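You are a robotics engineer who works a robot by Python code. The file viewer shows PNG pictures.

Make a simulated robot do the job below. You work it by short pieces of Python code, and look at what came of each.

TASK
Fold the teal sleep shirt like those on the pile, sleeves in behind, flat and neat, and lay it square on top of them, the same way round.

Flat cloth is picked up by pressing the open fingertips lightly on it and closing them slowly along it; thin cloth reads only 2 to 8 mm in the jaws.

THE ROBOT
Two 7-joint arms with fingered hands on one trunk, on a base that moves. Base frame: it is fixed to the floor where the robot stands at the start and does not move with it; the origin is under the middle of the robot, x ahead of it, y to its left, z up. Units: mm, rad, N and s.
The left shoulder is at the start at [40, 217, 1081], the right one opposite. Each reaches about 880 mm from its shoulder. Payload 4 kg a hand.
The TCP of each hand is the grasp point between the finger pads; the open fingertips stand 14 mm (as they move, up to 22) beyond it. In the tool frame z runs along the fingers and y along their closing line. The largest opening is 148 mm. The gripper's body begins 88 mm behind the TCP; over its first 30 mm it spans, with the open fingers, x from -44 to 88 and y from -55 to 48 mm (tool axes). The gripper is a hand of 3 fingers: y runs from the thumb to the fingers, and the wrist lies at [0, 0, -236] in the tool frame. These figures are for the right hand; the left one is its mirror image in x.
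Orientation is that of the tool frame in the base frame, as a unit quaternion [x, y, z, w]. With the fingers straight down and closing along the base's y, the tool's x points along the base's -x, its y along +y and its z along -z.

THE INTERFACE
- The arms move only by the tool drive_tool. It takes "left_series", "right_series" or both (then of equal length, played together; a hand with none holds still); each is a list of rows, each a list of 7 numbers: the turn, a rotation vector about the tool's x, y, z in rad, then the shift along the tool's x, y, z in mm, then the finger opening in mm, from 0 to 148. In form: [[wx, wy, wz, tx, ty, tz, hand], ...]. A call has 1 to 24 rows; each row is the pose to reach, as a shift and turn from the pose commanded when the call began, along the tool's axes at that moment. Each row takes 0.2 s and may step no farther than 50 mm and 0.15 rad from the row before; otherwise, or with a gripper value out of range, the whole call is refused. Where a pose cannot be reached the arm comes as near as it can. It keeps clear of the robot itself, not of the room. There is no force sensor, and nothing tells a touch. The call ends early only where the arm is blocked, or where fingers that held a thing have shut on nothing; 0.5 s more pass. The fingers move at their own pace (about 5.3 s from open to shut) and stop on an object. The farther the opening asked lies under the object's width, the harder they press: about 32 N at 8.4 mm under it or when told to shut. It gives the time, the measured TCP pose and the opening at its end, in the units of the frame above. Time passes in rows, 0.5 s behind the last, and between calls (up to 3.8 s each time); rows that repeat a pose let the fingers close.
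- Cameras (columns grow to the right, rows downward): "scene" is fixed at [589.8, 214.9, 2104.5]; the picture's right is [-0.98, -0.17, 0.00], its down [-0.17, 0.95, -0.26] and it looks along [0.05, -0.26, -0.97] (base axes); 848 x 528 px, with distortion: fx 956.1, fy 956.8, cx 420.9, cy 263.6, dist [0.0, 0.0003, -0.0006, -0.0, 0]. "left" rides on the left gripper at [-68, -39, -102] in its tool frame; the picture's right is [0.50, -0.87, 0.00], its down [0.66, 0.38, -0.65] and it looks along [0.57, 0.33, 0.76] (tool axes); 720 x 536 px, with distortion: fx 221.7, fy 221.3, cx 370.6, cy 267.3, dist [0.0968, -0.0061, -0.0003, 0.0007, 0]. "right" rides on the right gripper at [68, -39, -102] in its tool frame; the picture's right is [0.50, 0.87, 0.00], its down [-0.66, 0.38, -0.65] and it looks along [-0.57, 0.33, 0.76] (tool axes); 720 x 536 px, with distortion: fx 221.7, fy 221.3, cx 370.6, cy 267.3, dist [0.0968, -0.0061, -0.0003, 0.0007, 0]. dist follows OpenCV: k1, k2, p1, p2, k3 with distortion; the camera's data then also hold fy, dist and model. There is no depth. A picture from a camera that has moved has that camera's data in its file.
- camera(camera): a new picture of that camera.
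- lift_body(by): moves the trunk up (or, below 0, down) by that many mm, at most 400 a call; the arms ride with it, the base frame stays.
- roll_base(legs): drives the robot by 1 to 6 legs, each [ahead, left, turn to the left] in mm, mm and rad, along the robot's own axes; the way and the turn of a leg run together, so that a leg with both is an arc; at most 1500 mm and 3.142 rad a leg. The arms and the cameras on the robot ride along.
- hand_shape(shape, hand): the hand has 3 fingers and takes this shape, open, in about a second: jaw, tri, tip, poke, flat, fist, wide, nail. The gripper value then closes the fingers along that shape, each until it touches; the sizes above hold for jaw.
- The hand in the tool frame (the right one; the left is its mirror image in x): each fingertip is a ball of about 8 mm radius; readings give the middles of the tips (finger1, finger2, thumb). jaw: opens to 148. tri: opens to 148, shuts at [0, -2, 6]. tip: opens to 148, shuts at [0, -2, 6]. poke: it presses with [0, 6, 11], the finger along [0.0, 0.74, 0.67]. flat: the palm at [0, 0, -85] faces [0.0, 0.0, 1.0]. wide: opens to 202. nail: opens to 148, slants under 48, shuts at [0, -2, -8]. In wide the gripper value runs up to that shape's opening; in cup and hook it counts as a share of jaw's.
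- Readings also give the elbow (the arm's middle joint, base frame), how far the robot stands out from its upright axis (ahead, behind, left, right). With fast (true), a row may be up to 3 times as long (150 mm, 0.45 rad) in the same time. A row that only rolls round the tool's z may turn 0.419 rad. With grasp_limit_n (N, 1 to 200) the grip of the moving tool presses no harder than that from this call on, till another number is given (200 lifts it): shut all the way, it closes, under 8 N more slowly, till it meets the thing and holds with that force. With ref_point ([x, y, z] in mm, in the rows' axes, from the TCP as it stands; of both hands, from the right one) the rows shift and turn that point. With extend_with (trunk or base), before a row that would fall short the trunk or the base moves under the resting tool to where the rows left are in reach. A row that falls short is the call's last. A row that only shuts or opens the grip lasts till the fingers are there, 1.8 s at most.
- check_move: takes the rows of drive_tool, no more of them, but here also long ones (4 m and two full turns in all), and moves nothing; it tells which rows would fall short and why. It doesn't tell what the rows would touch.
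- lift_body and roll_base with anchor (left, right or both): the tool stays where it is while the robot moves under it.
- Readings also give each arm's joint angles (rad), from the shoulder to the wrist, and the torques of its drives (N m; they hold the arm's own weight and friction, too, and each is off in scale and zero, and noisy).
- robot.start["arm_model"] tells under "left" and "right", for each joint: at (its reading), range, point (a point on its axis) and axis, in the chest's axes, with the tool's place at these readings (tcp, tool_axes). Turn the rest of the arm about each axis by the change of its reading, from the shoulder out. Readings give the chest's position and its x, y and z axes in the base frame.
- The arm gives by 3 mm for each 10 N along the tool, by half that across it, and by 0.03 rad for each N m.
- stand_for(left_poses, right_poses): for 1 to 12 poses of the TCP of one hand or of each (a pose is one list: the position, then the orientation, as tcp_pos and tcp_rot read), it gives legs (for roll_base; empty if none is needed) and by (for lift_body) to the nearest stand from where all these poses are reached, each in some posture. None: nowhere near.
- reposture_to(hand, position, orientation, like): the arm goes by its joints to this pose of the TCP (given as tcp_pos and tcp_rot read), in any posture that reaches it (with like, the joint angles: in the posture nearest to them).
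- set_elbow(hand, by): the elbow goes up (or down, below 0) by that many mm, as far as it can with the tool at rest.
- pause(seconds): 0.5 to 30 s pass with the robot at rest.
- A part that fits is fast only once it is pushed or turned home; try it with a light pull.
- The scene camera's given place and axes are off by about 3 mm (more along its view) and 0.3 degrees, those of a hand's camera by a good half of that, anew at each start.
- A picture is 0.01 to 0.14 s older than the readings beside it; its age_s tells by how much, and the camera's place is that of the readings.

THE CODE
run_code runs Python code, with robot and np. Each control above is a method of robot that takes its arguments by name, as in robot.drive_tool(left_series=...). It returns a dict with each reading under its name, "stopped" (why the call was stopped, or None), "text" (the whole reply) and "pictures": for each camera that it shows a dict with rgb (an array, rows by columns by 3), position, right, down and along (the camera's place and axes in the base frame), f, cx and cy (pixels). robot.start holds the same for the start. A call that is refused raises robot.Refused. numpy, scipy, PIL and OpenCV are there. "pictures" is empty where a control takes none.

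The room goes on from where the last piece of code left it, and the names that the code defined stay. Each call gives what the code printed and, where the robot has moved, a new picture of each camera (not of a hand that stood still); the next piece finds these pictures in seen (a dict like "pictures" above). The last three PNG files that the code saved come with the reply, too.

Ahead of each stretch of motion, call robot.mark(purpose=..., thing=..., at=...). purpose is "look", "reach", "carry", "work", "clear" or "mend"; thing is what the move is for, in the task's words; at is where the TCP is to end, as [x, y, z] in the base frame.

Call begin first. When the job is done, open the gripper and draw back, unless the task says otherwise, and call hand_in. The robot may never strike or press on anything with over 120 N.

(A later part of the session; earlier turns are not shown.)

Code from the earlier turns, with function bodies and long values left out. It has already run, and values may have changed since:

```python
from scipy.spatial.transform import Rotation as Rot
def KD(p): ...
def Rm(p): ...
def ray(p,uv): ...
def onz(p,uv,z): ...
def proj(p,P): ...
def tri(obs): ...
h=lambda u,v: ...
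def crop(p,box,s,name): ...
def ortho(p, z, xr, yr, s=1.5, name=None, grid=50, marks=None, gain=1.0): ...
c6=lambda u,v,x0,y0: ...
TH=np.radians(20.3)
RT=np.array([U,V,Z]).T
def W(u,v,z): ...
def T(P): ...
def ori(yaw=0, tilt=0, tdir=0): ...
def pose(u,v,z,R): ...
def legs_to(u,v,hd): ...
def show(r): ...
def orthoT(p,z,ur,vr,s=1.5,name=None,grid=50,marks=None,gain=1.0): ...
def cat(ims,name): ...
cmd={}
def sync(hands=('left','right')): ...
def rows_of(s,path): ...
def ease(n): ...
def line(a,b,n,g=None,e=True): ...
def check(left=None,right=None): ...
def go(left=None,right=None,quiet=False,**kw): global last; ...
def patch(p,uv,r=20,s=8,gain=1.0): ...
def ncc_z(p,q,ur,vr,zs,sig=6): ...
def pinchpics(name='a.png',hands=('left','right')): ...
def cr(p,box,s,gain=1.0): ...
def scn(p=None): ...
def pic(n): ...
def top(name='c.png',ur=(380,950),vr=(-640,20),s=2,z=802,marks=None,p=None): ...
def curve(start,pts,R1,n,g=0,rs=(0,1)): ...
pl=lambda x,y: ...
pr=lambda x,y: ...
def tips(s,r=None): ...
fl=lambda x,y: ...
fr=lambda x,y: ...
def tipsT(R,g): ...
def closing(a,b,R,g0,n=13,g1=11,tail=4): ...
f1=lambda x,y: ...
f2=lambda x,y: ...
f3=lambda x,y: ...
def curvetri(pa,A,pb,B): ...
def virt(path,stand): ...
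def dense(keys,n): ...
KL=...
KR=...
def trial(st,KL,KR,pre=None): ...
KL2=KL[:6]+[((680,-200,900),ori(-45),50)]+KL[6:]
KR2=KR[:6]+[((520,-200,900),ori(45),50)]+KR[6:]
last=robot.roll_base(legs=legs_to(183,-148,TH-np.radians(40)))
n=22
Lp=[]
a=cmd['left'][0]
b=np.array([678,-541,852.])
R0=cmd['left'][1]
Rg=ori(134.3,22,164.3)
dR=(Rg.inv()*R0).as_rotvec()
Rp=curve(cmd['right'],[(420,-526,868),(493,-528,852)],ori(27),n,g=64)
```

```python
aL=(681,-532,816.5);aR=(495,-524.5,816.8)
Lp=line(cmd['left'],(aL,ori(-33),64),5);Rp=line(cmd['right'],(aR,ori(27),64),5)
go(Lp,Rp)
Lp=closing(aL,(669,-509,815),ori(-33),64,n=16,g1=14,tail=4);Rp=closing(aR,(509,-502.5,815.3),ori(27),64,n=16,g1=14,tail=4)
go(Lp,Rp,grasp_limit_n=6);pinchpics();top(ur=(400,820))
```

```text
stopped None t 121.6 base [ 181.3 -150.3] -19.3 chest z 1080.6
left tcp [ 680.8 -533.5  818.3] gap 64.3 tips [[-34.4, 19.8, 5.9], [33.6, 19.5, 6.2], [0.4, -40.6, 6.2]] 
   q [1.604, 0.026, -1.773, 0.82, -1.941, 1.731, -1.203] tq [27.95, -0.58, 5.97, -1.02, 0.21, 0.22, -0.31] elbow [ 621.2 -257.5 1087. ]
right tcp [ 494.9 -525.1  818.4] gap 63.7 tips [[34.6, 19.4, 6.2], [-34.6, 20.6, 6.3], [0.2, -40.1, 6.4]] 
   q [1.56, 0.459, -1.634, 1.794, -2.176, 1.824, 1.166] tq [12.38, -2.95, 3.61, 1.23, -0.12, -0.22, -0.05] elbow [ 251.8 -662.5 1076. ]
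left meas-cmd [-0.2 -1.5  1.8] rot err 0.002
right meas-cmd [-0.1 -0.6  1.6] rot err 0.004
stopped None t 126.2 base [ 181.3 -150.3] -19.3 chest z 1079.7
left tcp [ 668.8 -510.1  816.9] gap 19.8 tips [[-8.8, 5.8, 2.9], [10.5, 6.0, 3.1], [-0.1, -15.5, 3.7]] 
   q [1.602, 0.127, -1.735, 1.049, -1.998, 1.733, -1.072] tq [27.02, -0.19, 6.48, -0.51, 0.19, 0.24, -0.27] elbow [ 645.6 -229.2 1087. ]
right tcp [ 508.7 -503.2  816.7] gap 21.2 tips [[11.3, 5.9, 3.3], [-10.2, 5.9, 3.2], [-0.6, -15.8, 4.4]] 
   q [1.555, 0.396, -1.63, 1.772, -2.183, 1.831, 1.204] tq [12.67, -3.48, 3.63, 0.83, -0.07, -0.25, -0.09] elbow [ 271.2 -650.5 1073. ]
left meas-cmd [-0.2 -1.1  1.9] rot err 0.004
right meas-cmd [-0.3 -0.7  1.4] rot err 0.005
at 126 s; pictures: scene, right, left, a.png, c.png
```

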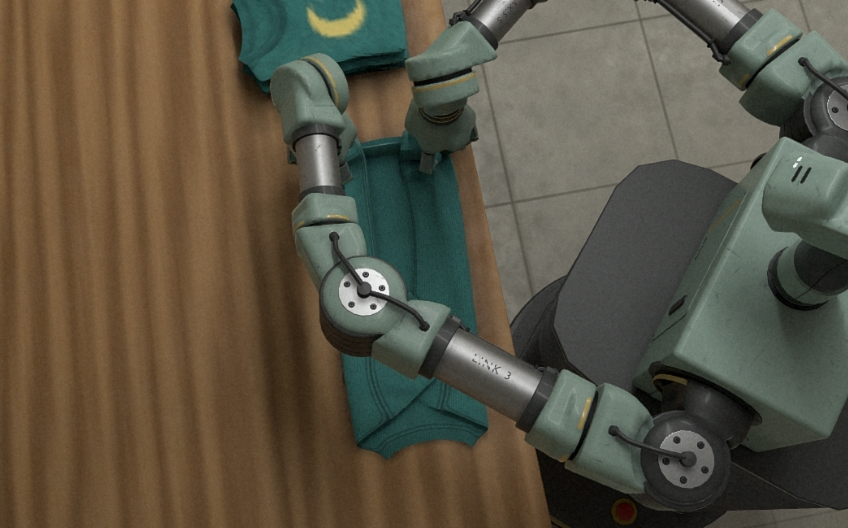

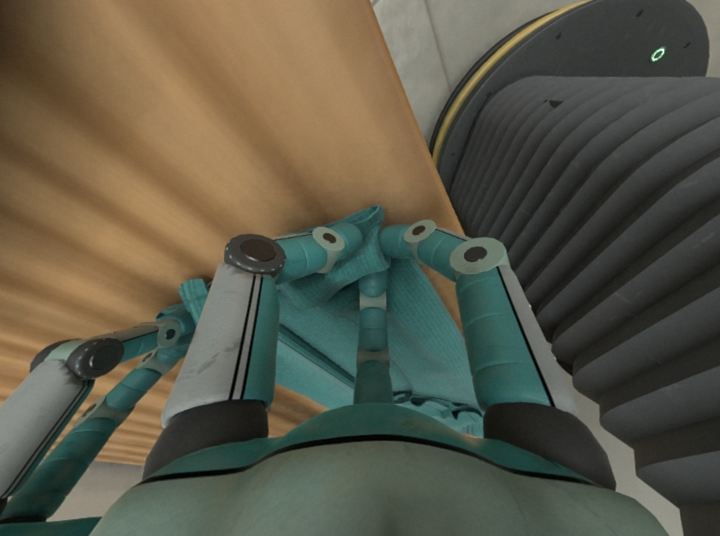

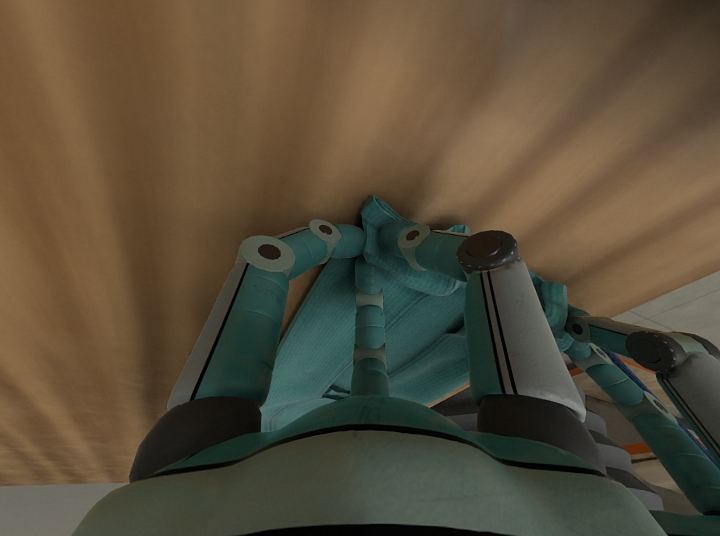

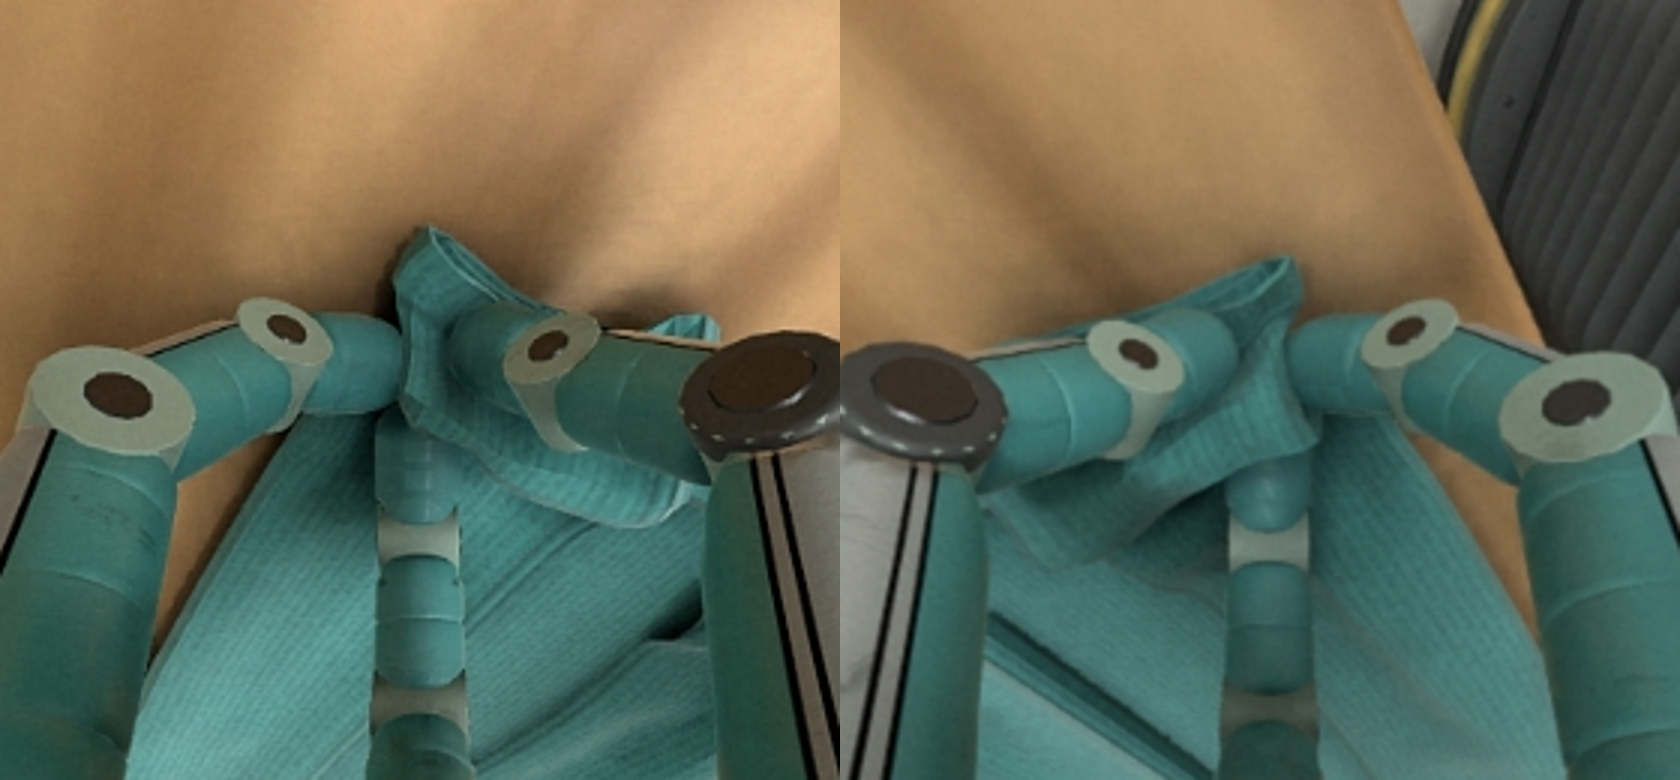

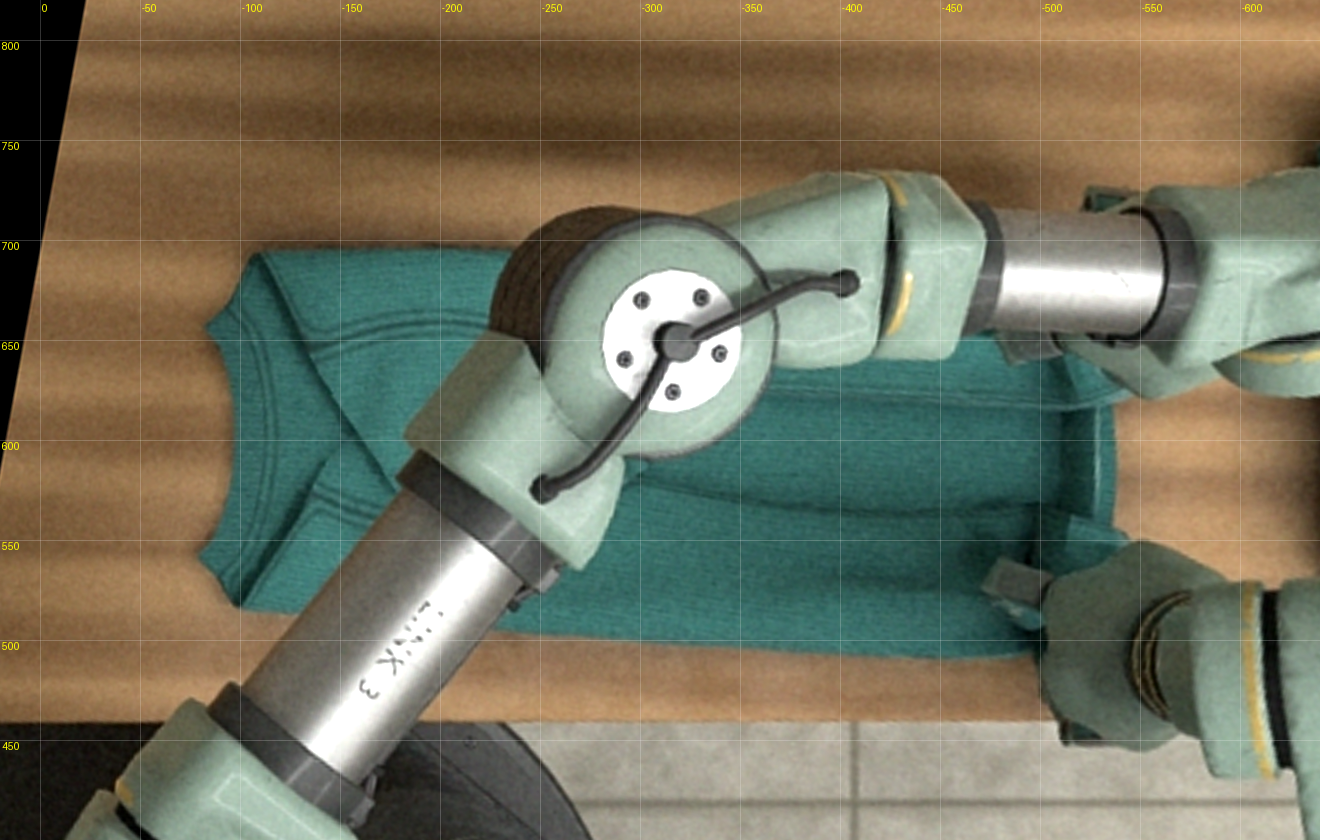

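```python
arc=[(-498,850),(-460,900),(-400,930),(-340,936),(-275,916),(-224,880),(-201,851)]
pl_=[(669+.047*(v+506),v-3,z) for v,z in arc];pr_=[(509+.047*(v+506),v+3.5,z) for v,z in arc]
Lp=[(np.array([669,-509,818.]),ori(-33),0),(np.array([669,-509,821.]),ori(-33),0)];Rp=[(np.array([509,-502.5,818.]),ori(27),0),(np.array([509,-502.5,821.]),ori(27),0)]
Lp+=curve(Lp[-1],pl_,ori(-33),22);Rp+=curve(Rp[-1],pr_,ori(27),22)
robot.mark(purpose='work',thing='fold the hem up to the shoulders',at=list(map(float,W(*pr_[-1]))))
check(Lp,Rp);go(Lp,Rp);pinchpics();top(ur=(400,820))
```

```text
every row is in reach
left fingertips at the last pose, as now bent (base frame): [[722.0, 49.0, 848.0], [703.0, 54.0, 848.0], [708.0, 31.0, 847.0]]
right fingertips at the last pose, as now bent (base frame): [[548.0, -8.0, 846.0], [562.0, 7.0, 847.0], [571.0, -15.0, 846.0]]
stopped None t 132.2 base [ 181.3 -150.3] -19.3 chest z 1080.3
left tcp [ 683.4 -204.3  851. ] gap 12.2 tips [[-8.1, 4.3, 4.2], [7.5, 6.6, 3.9], [0.5, -14.4, 4.9]] 
   q [1.759, 0.993, -1.789, 2.101, -2.063, 1.765, -0.904] tq [19.9, -2.07, 9.34, 0.02, 0.18, 0.12, -0.22] elbow [ 708.6   73.7 1117. ]
right tcp [ 523.  -197.4  850.2] gap 20.5 tips [[9.6, 6.1, 4.2], [-10.2, 5.9, 3.2], [-0.3, -14.6, 3.4]] 
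   q [1.569, -0.284, -1.546, 1.74, -2.206, 1.951, 1.791] tq [11.28, -2.64, 4.43, 1.19, -0.17, -0.17, -0.02] elbow [ 423.3 -458.3 1081. ]
left meas-cmd [ 0.  -0.3 -0. ] rot err 0.004
right meas-cmd [-0.3  0.1 -0.8] rot err 0.005
at 132 s; pictures: scene, right, left, a.png, c.png
```

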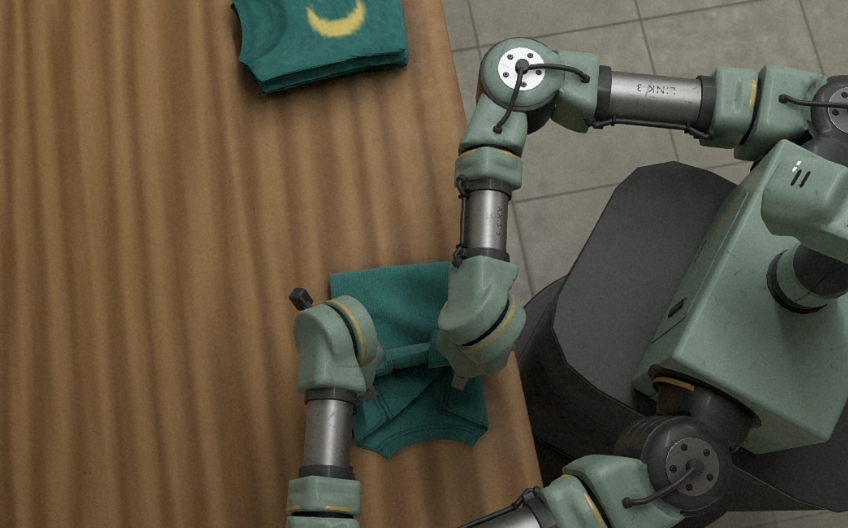

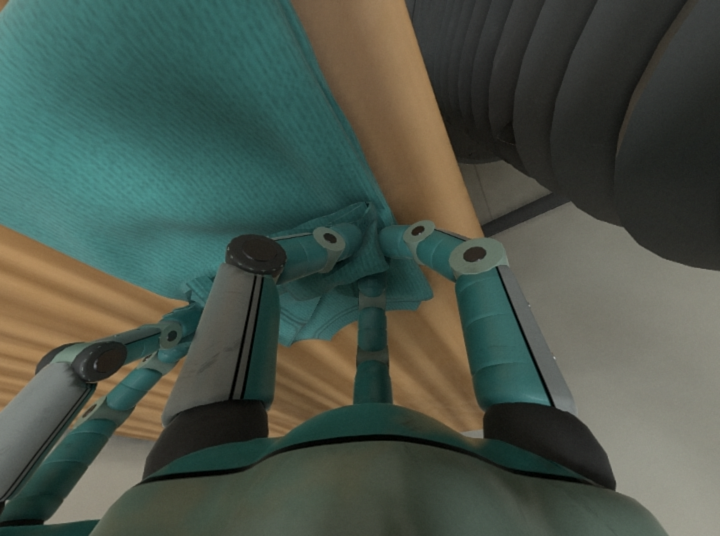

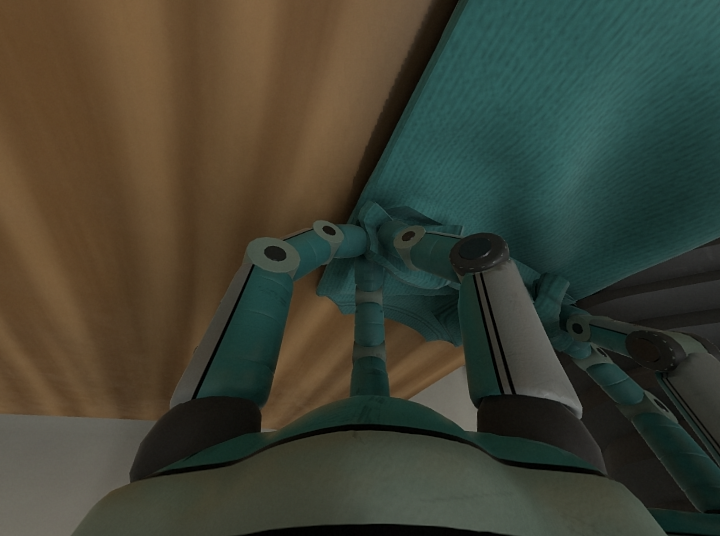

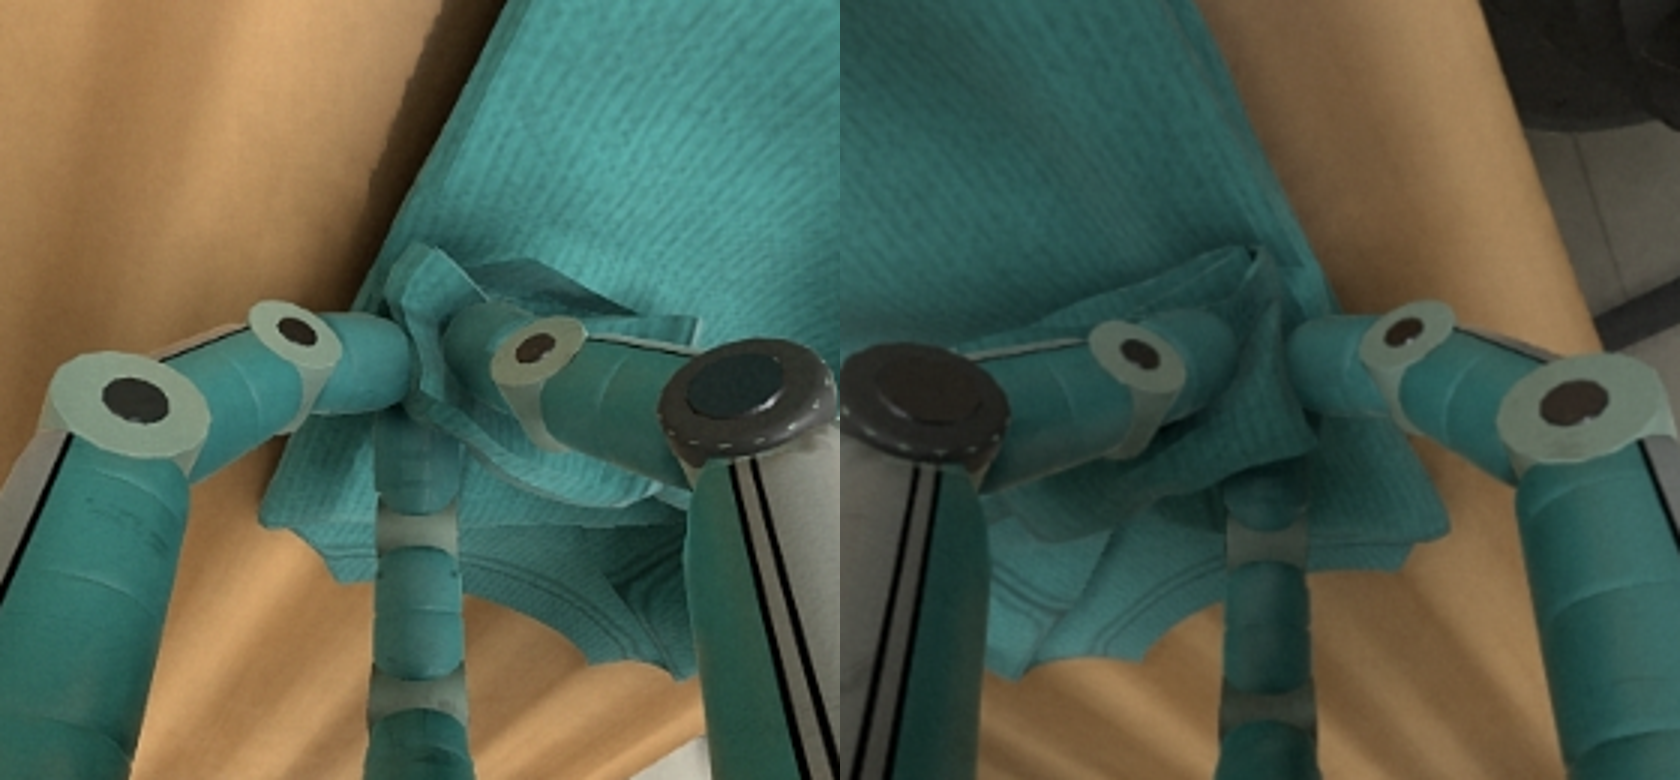

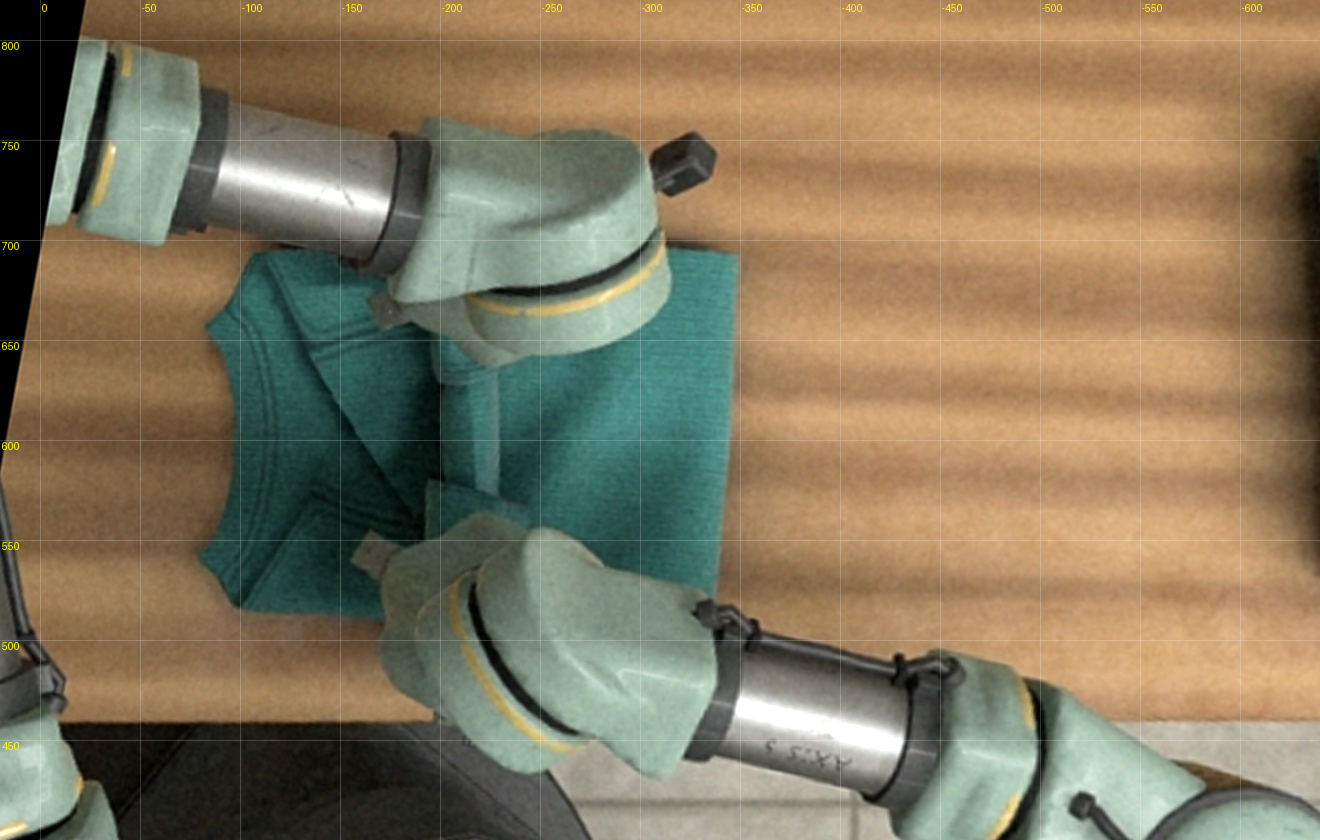

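```python
RL=ori(-33,22,87);RR=ori(27,22,87)
Lp=line(cmd['left'],((684,-195,844),ori(-33),0),3,g=0);Rp=line(cmd['right'],((524,-191,844),ori(27),0),3,g=0)
Lp+=line((Lp[-1][0],Lp[-1][1],14),((683,-200,850),ori(-33,10,87),48),7,e=False);Rp+=line((Rp[-1][0],Rp[-1][1],20),((524,-196,850),ori(27,10,87),48),7,e=False)
Lp+=line(Lp[-1],((681,-208,856),RL,48),3);Rp+=line(Rp[-1],((526,-204,856),RR,48),3)
check(Lp,Rp);go(Lp,Rp);pinchpics();top(ur=(400,820));print(tips('left'),tips('right'))
```

```text
every row is in reach
left fingertips at the last pose, as now bent (base frame): [[719.0, 46.0, 852.0], [704.0, 49.0, 855.0], [707.0, 30.0, 847.0]]
right fingertips at the last pose, as now bent (base frame): [[553.0, -11.0, 852.0], [566.0, 2.0, 856.0], [574.0, -17.0, 847.0]]
stopped None t 135.3 base [ 181.3 -150.3] -19.3 chest z 1080.3
left tcp [ 680.9 -207.6  856.4] gap 47.2 tips [[-27.8, 15.6, 6.7], [27.2, 16.4, 5.8], [-0.6, -32.4, 5.8]] 
   q [1.841, 0.705, -1.969, 1.906, -2.063, 2.058, -1.007] tq [23.82, -2.05, 8.52, -0.46, 0.35, 0.38, -0.21] elbow [ 713.3  -26.1 1149. ]
right tcp [ 526.2 -204.6  855.5] gap 48.2 tips [[27.9, 15.5, 6.0], [-28.0, 15.5, 6.5], [0.8, -31.7, 6.7]] 
   q [1.36, -0.065, -1.374, 1.838, -2.145, 1.765, 1.73] tq [12.41, -4.27, 4.62, 1.77, -0.02, -0.32, -0.11] elbow [ 383.7 -527.9 1011. ]
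left meas-cmd [-0.1  0.4  0.4] rot err 0.004
right meas-cmd [ 0.2 -0.6 -0.5] rot err 0.001
[[ 712.8 -207.2  850.1]
 [ 667.  -178.9  861.3]
 [ 663.9 -230.9  840.4]] [[ 494.4 -201.2  849.7]
 [ 544.1 -177.6  859.7]
 [ 540.1 -228.7  838.9]]
at 135 s; pictures: scene, right, left, a.png, c.png
```

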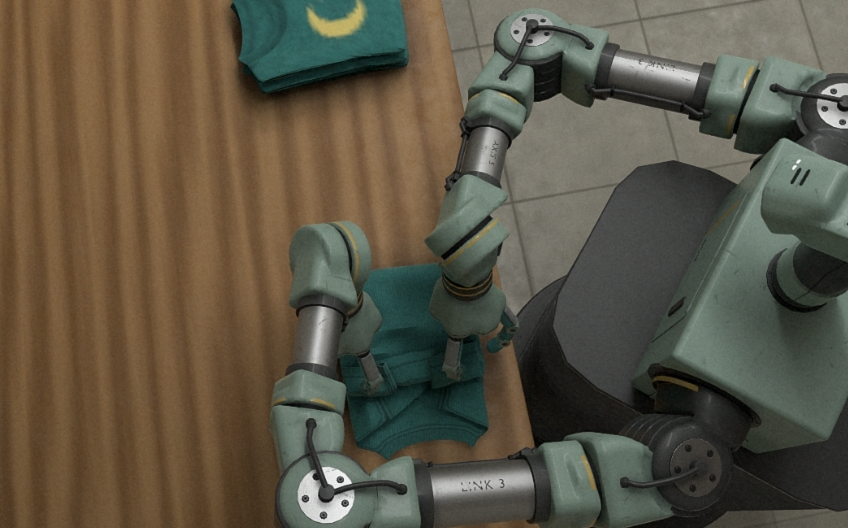

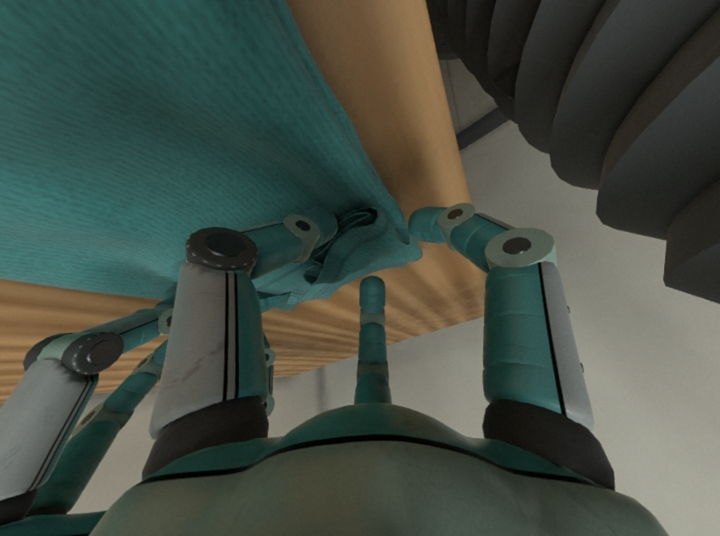

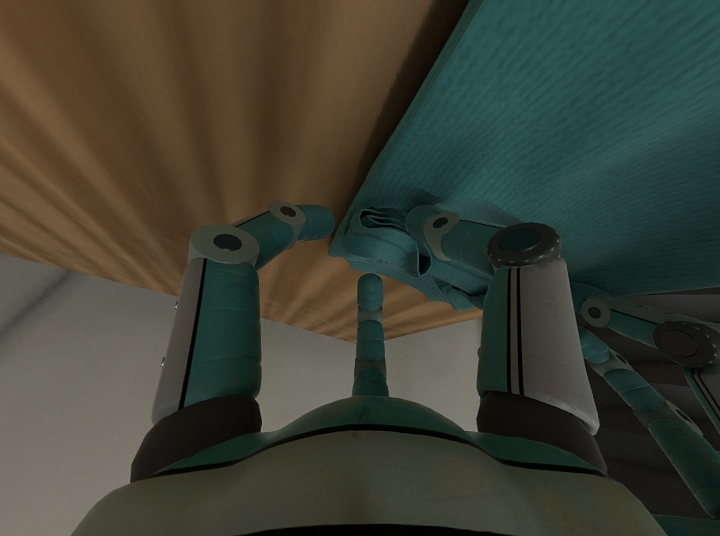

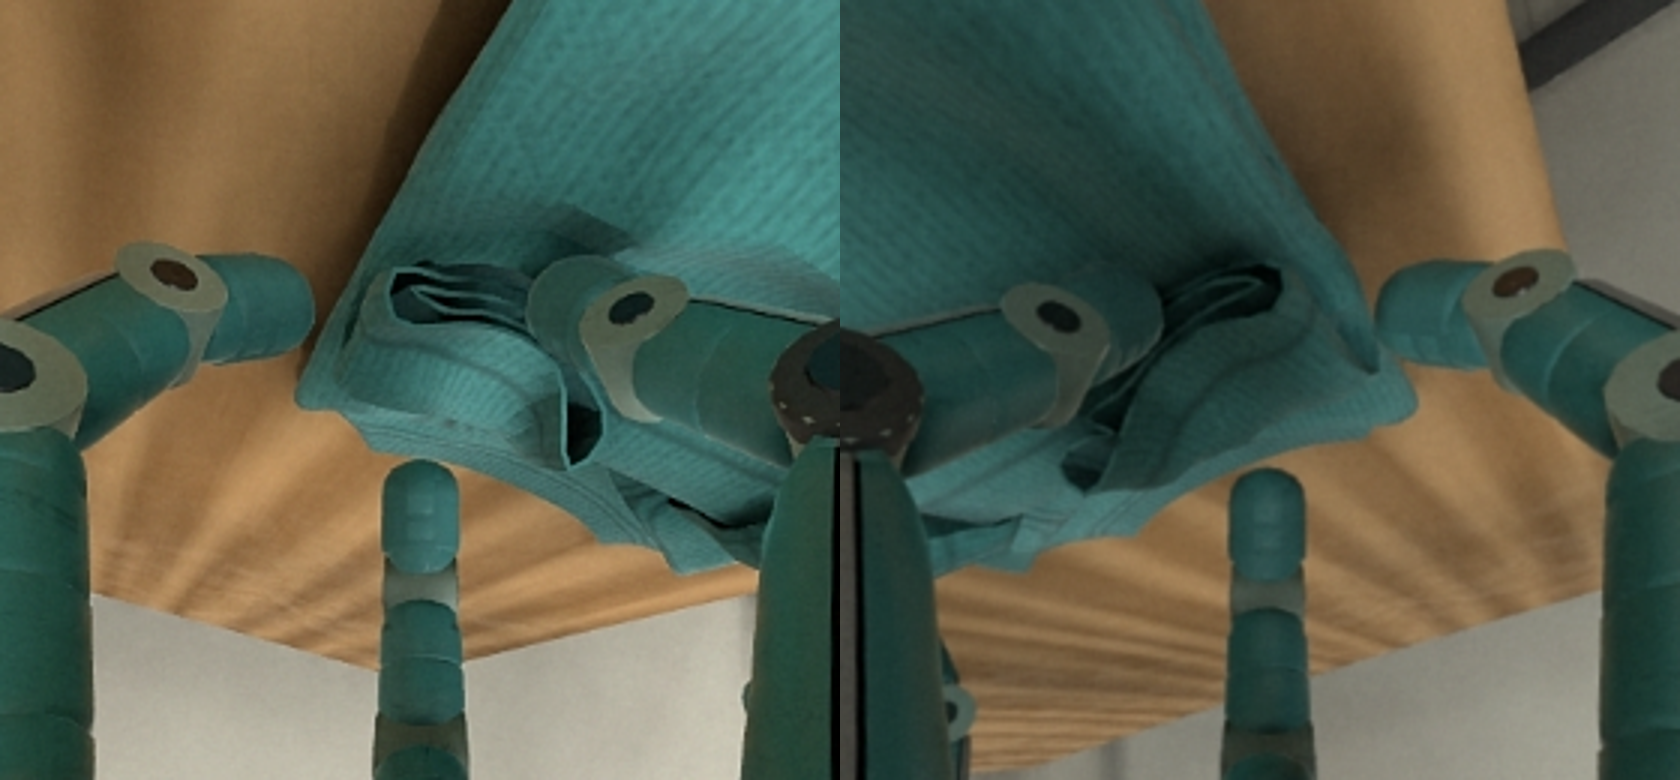

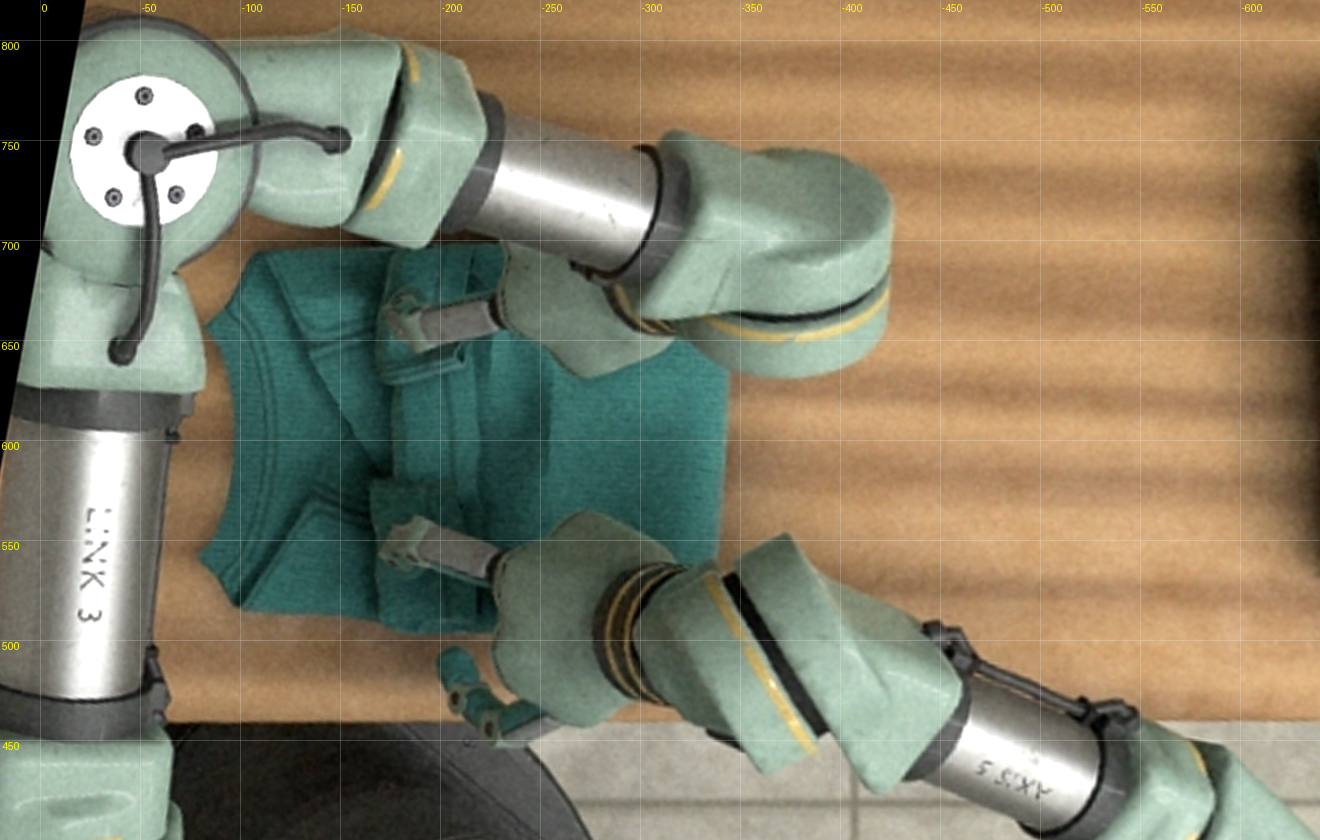

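```python
lc12=pic('left');rc12=pic('right');sc12=scn(pic('scene'))
sp=lambda u,v:tuple(proj(sc12,W(u,v,802))[0])
for n,p,q,s in [('far flap corner',lc12,pl(570,467),sp(636,-213)),('far lip corner',lc12,pl(392,280),sp(694,-216)),('near lip corner',rc12,pr(1282,280),sp(511,-219)),('near flap corner',rc12,pr(1085,490),sp(578,-213)),('mid edge',lc12,pl(700,252),sp(630,-222))]:
    X,e=tri([(p,q),(sc12,s)]);print(n,T(X),e,[T(onz(p,q,z))[:2] for z in(820,830,840)])
cat([cr(sc12,(335,320,500,430),8,1.8)],'a.png')
cat([cr(lc12,(320,170,560,330),4,2.0),cr(rc12,(200,170,440,330),4,1.4)],'b.png')
for z in (815,825):
    pass
zs=np.arange(805,845,1.)
print('top',ncc_z(lc12,rc12,(580,630),(-300,-245),zs),ncc_z(lc12,sc12,(585,630),(-300,-240),zs))
```

```text
far flap corner [ 638.9 -202.5  852.7] [3.9, 3.9] [array([ 610.4, -152.4]), array([ 620.2, -167.3]), array([ 630.1, -182.2])]
far lip corner [ 693.2 -210.4  834.2] [0.9, 0.9] [array([ 690.8, -194.8]), array([ 693. , -205.7]), array([ 695.3, -216.6])]
near lip corner [ 513.4 -212.6  838. ] [0.8, 0.8] [array([ 519.1, -193.4]), array([ 515.6, -203.9]), array([ 512. , -214.4])]
near flap corner [ 577.6 -202.5  853.2] [3.0, 3.0] [array([ 618. , -153.7]), array([ 605. , -167.9]), array([ 592. , -182.2])]
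mid edge [ 629.3 -223.2  798.6] [0.9, 0.9] [array([ 643.1, -238.2]), array([ 649.9, -245. ]), array([ 656.6, -251.8])]
top (np.float64(832.0), np.float64(0.132)) (np.float64(822.0), np.float64(0.217))
at 135 s; pictures: a.png, b.png
```

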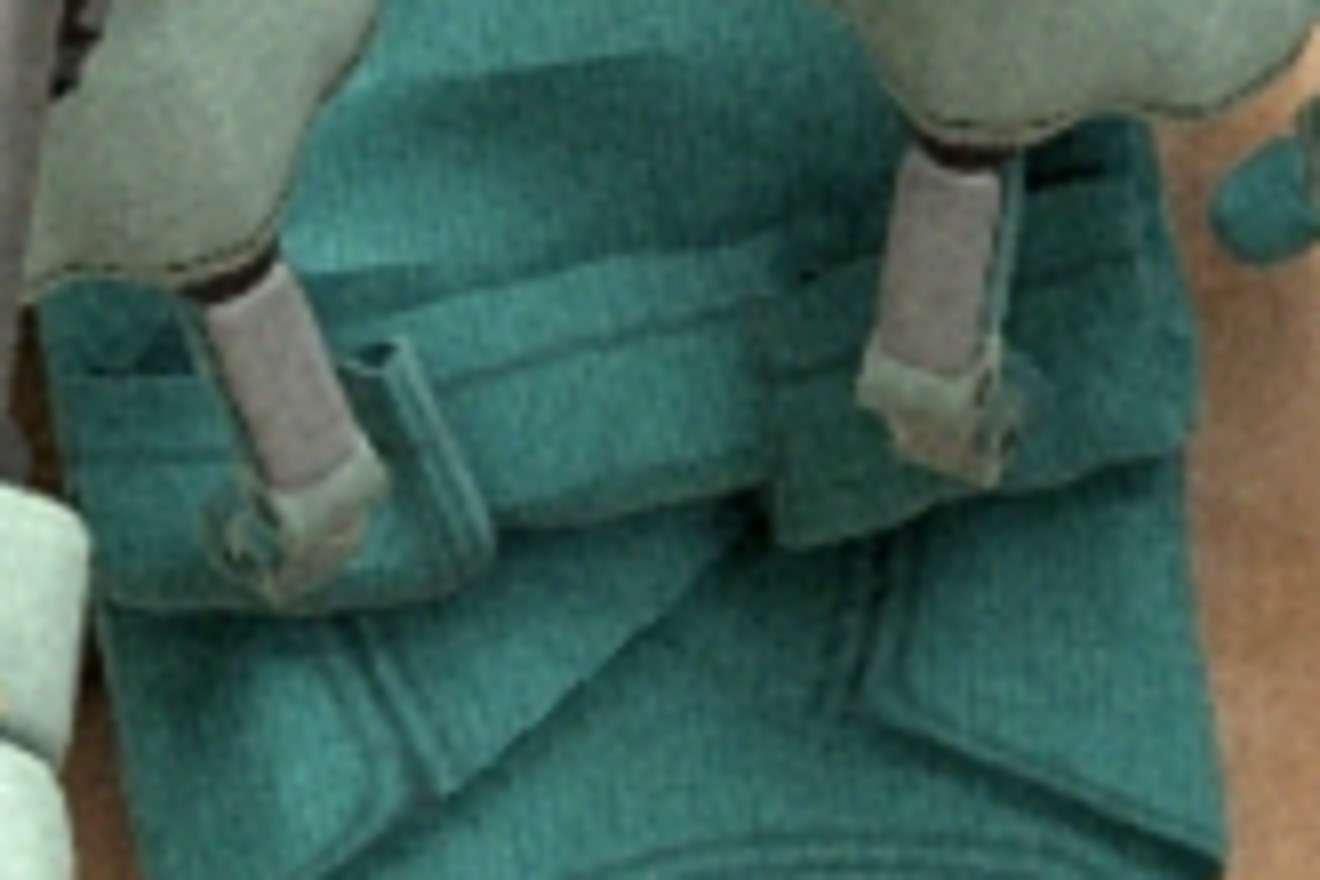

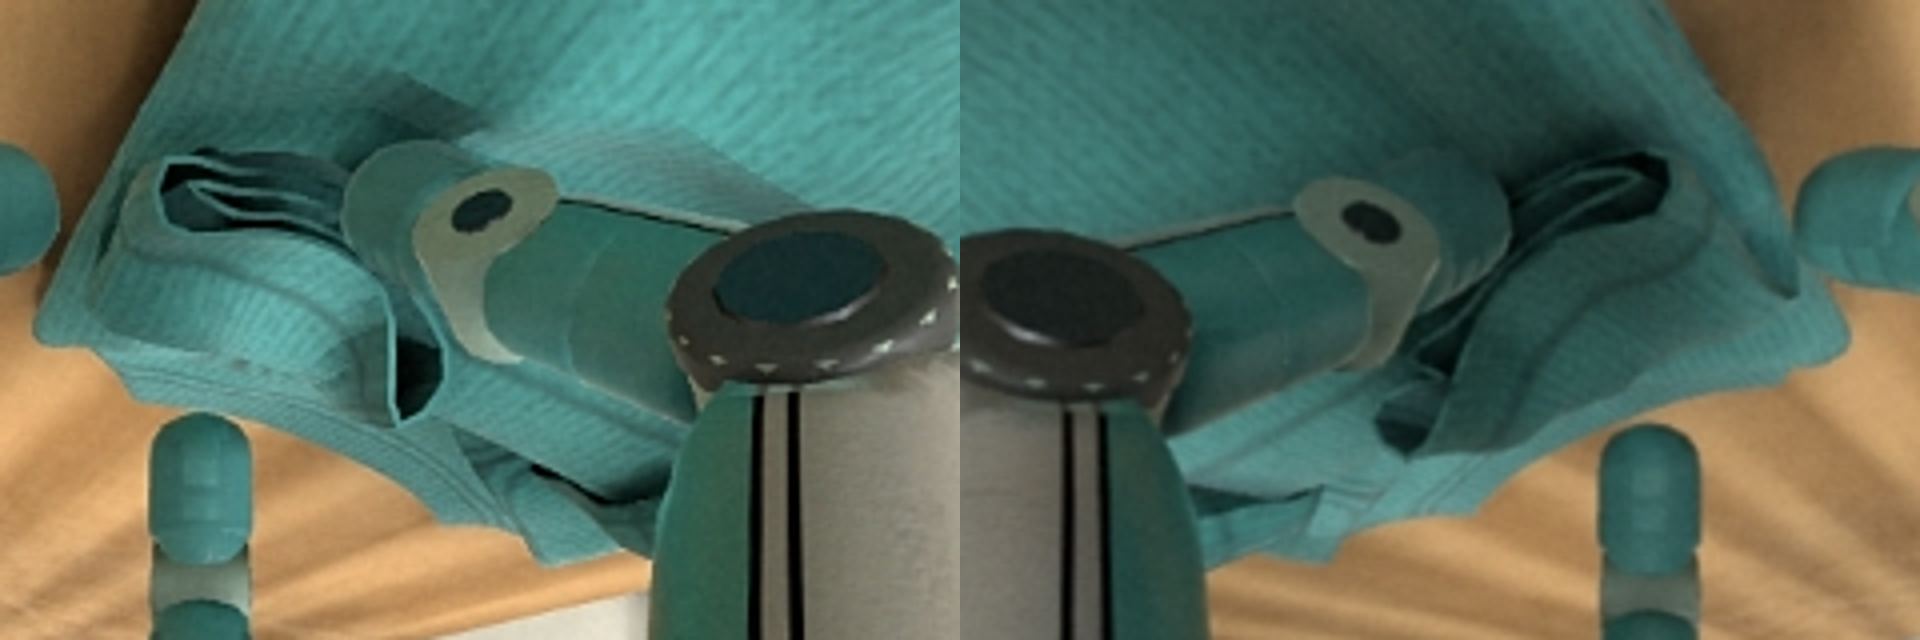

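```python
oL=tipsT(RL,48)[2];oR=tipsT(RR,48)[2]
def at(p,o):return np.array(p,float)-o
Lp=line(cmd['left'],(at((663,-230,829.5),oL),RL,48),3);Rp=line(cmd['right'],(at((541,-229,829.5),oR),RR,48),3)
Lp+=curve(Lp[-1],[at((664,-210,830),oL),at((665,-190,834),oL),at((666,-170,837),oL)],RL,9,g=48)
Rp+=curve(Rp[-1],[at((542,-209,830),oR),at((543,-188,834),oR),at((544,-168,837),oR)],RR,9,g=48)
robot.mark(purpose='work',thing='smooth the hem flat',at=list(map(float,W(532,-70,846))))
check(Lp,Rp);go(Lp,Rp);pinchpics();top(ur=(400,820))
```

```text
every row is in reach
left fingertips at the last pose, as now bent (base frame): [[722.0, 110.0, 847.0], [669.0, 120.0, 857.0], [684.0, 71.0, 837.0]]
right fingertips at the last pose, as now bent (base frame): [[515.0, 41.0, 847.0], [554.0, 80.0, 857.0], [569.0, 31.0, 836.0]]
stopped None t 138.2 base [ 181.3 -150.3] -19.3 chest z 1080.3
left tcp [ 683.1 -147.8  852.3] gap 47.3 tips [[-27.8, 15.6, 6.7], [27.2, 16.4, 5.8], [-0.6, -32.4, 5.8]] 
   q [1.883, 0.864, -2.021, 2.053, -2.107, 2.053, -1.018] tq [21.28, -1.87, 8.15, -0.93, 0.27, 0.41, -0.29] elbow [ 711.7   33.1 1148. ]
right tcp [ 529.2 -145.   852.1] gap 48.2 tips [[27.9, 15.5, 6.0], [-28.0, 15.5, 6.5], [0.8, -31.7, 6.7]] 
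   q [1.347, -0.211, -1.4, 1.78, -2.192, 1.751, 1.82] tq [11.69, -5.17, 4.42, 2.01, -0.08, -0.28, -0.09] elbow [ 407.1 -479.  1008. ]
left meas-cmd [-0.1 -0.3 -0.6] rot err 0.004
right meas-cmd [-0.1 -1.2 -0.8] rot err 0.003
at 138 s; pictures: scene, right, left, a.png, c.png
```

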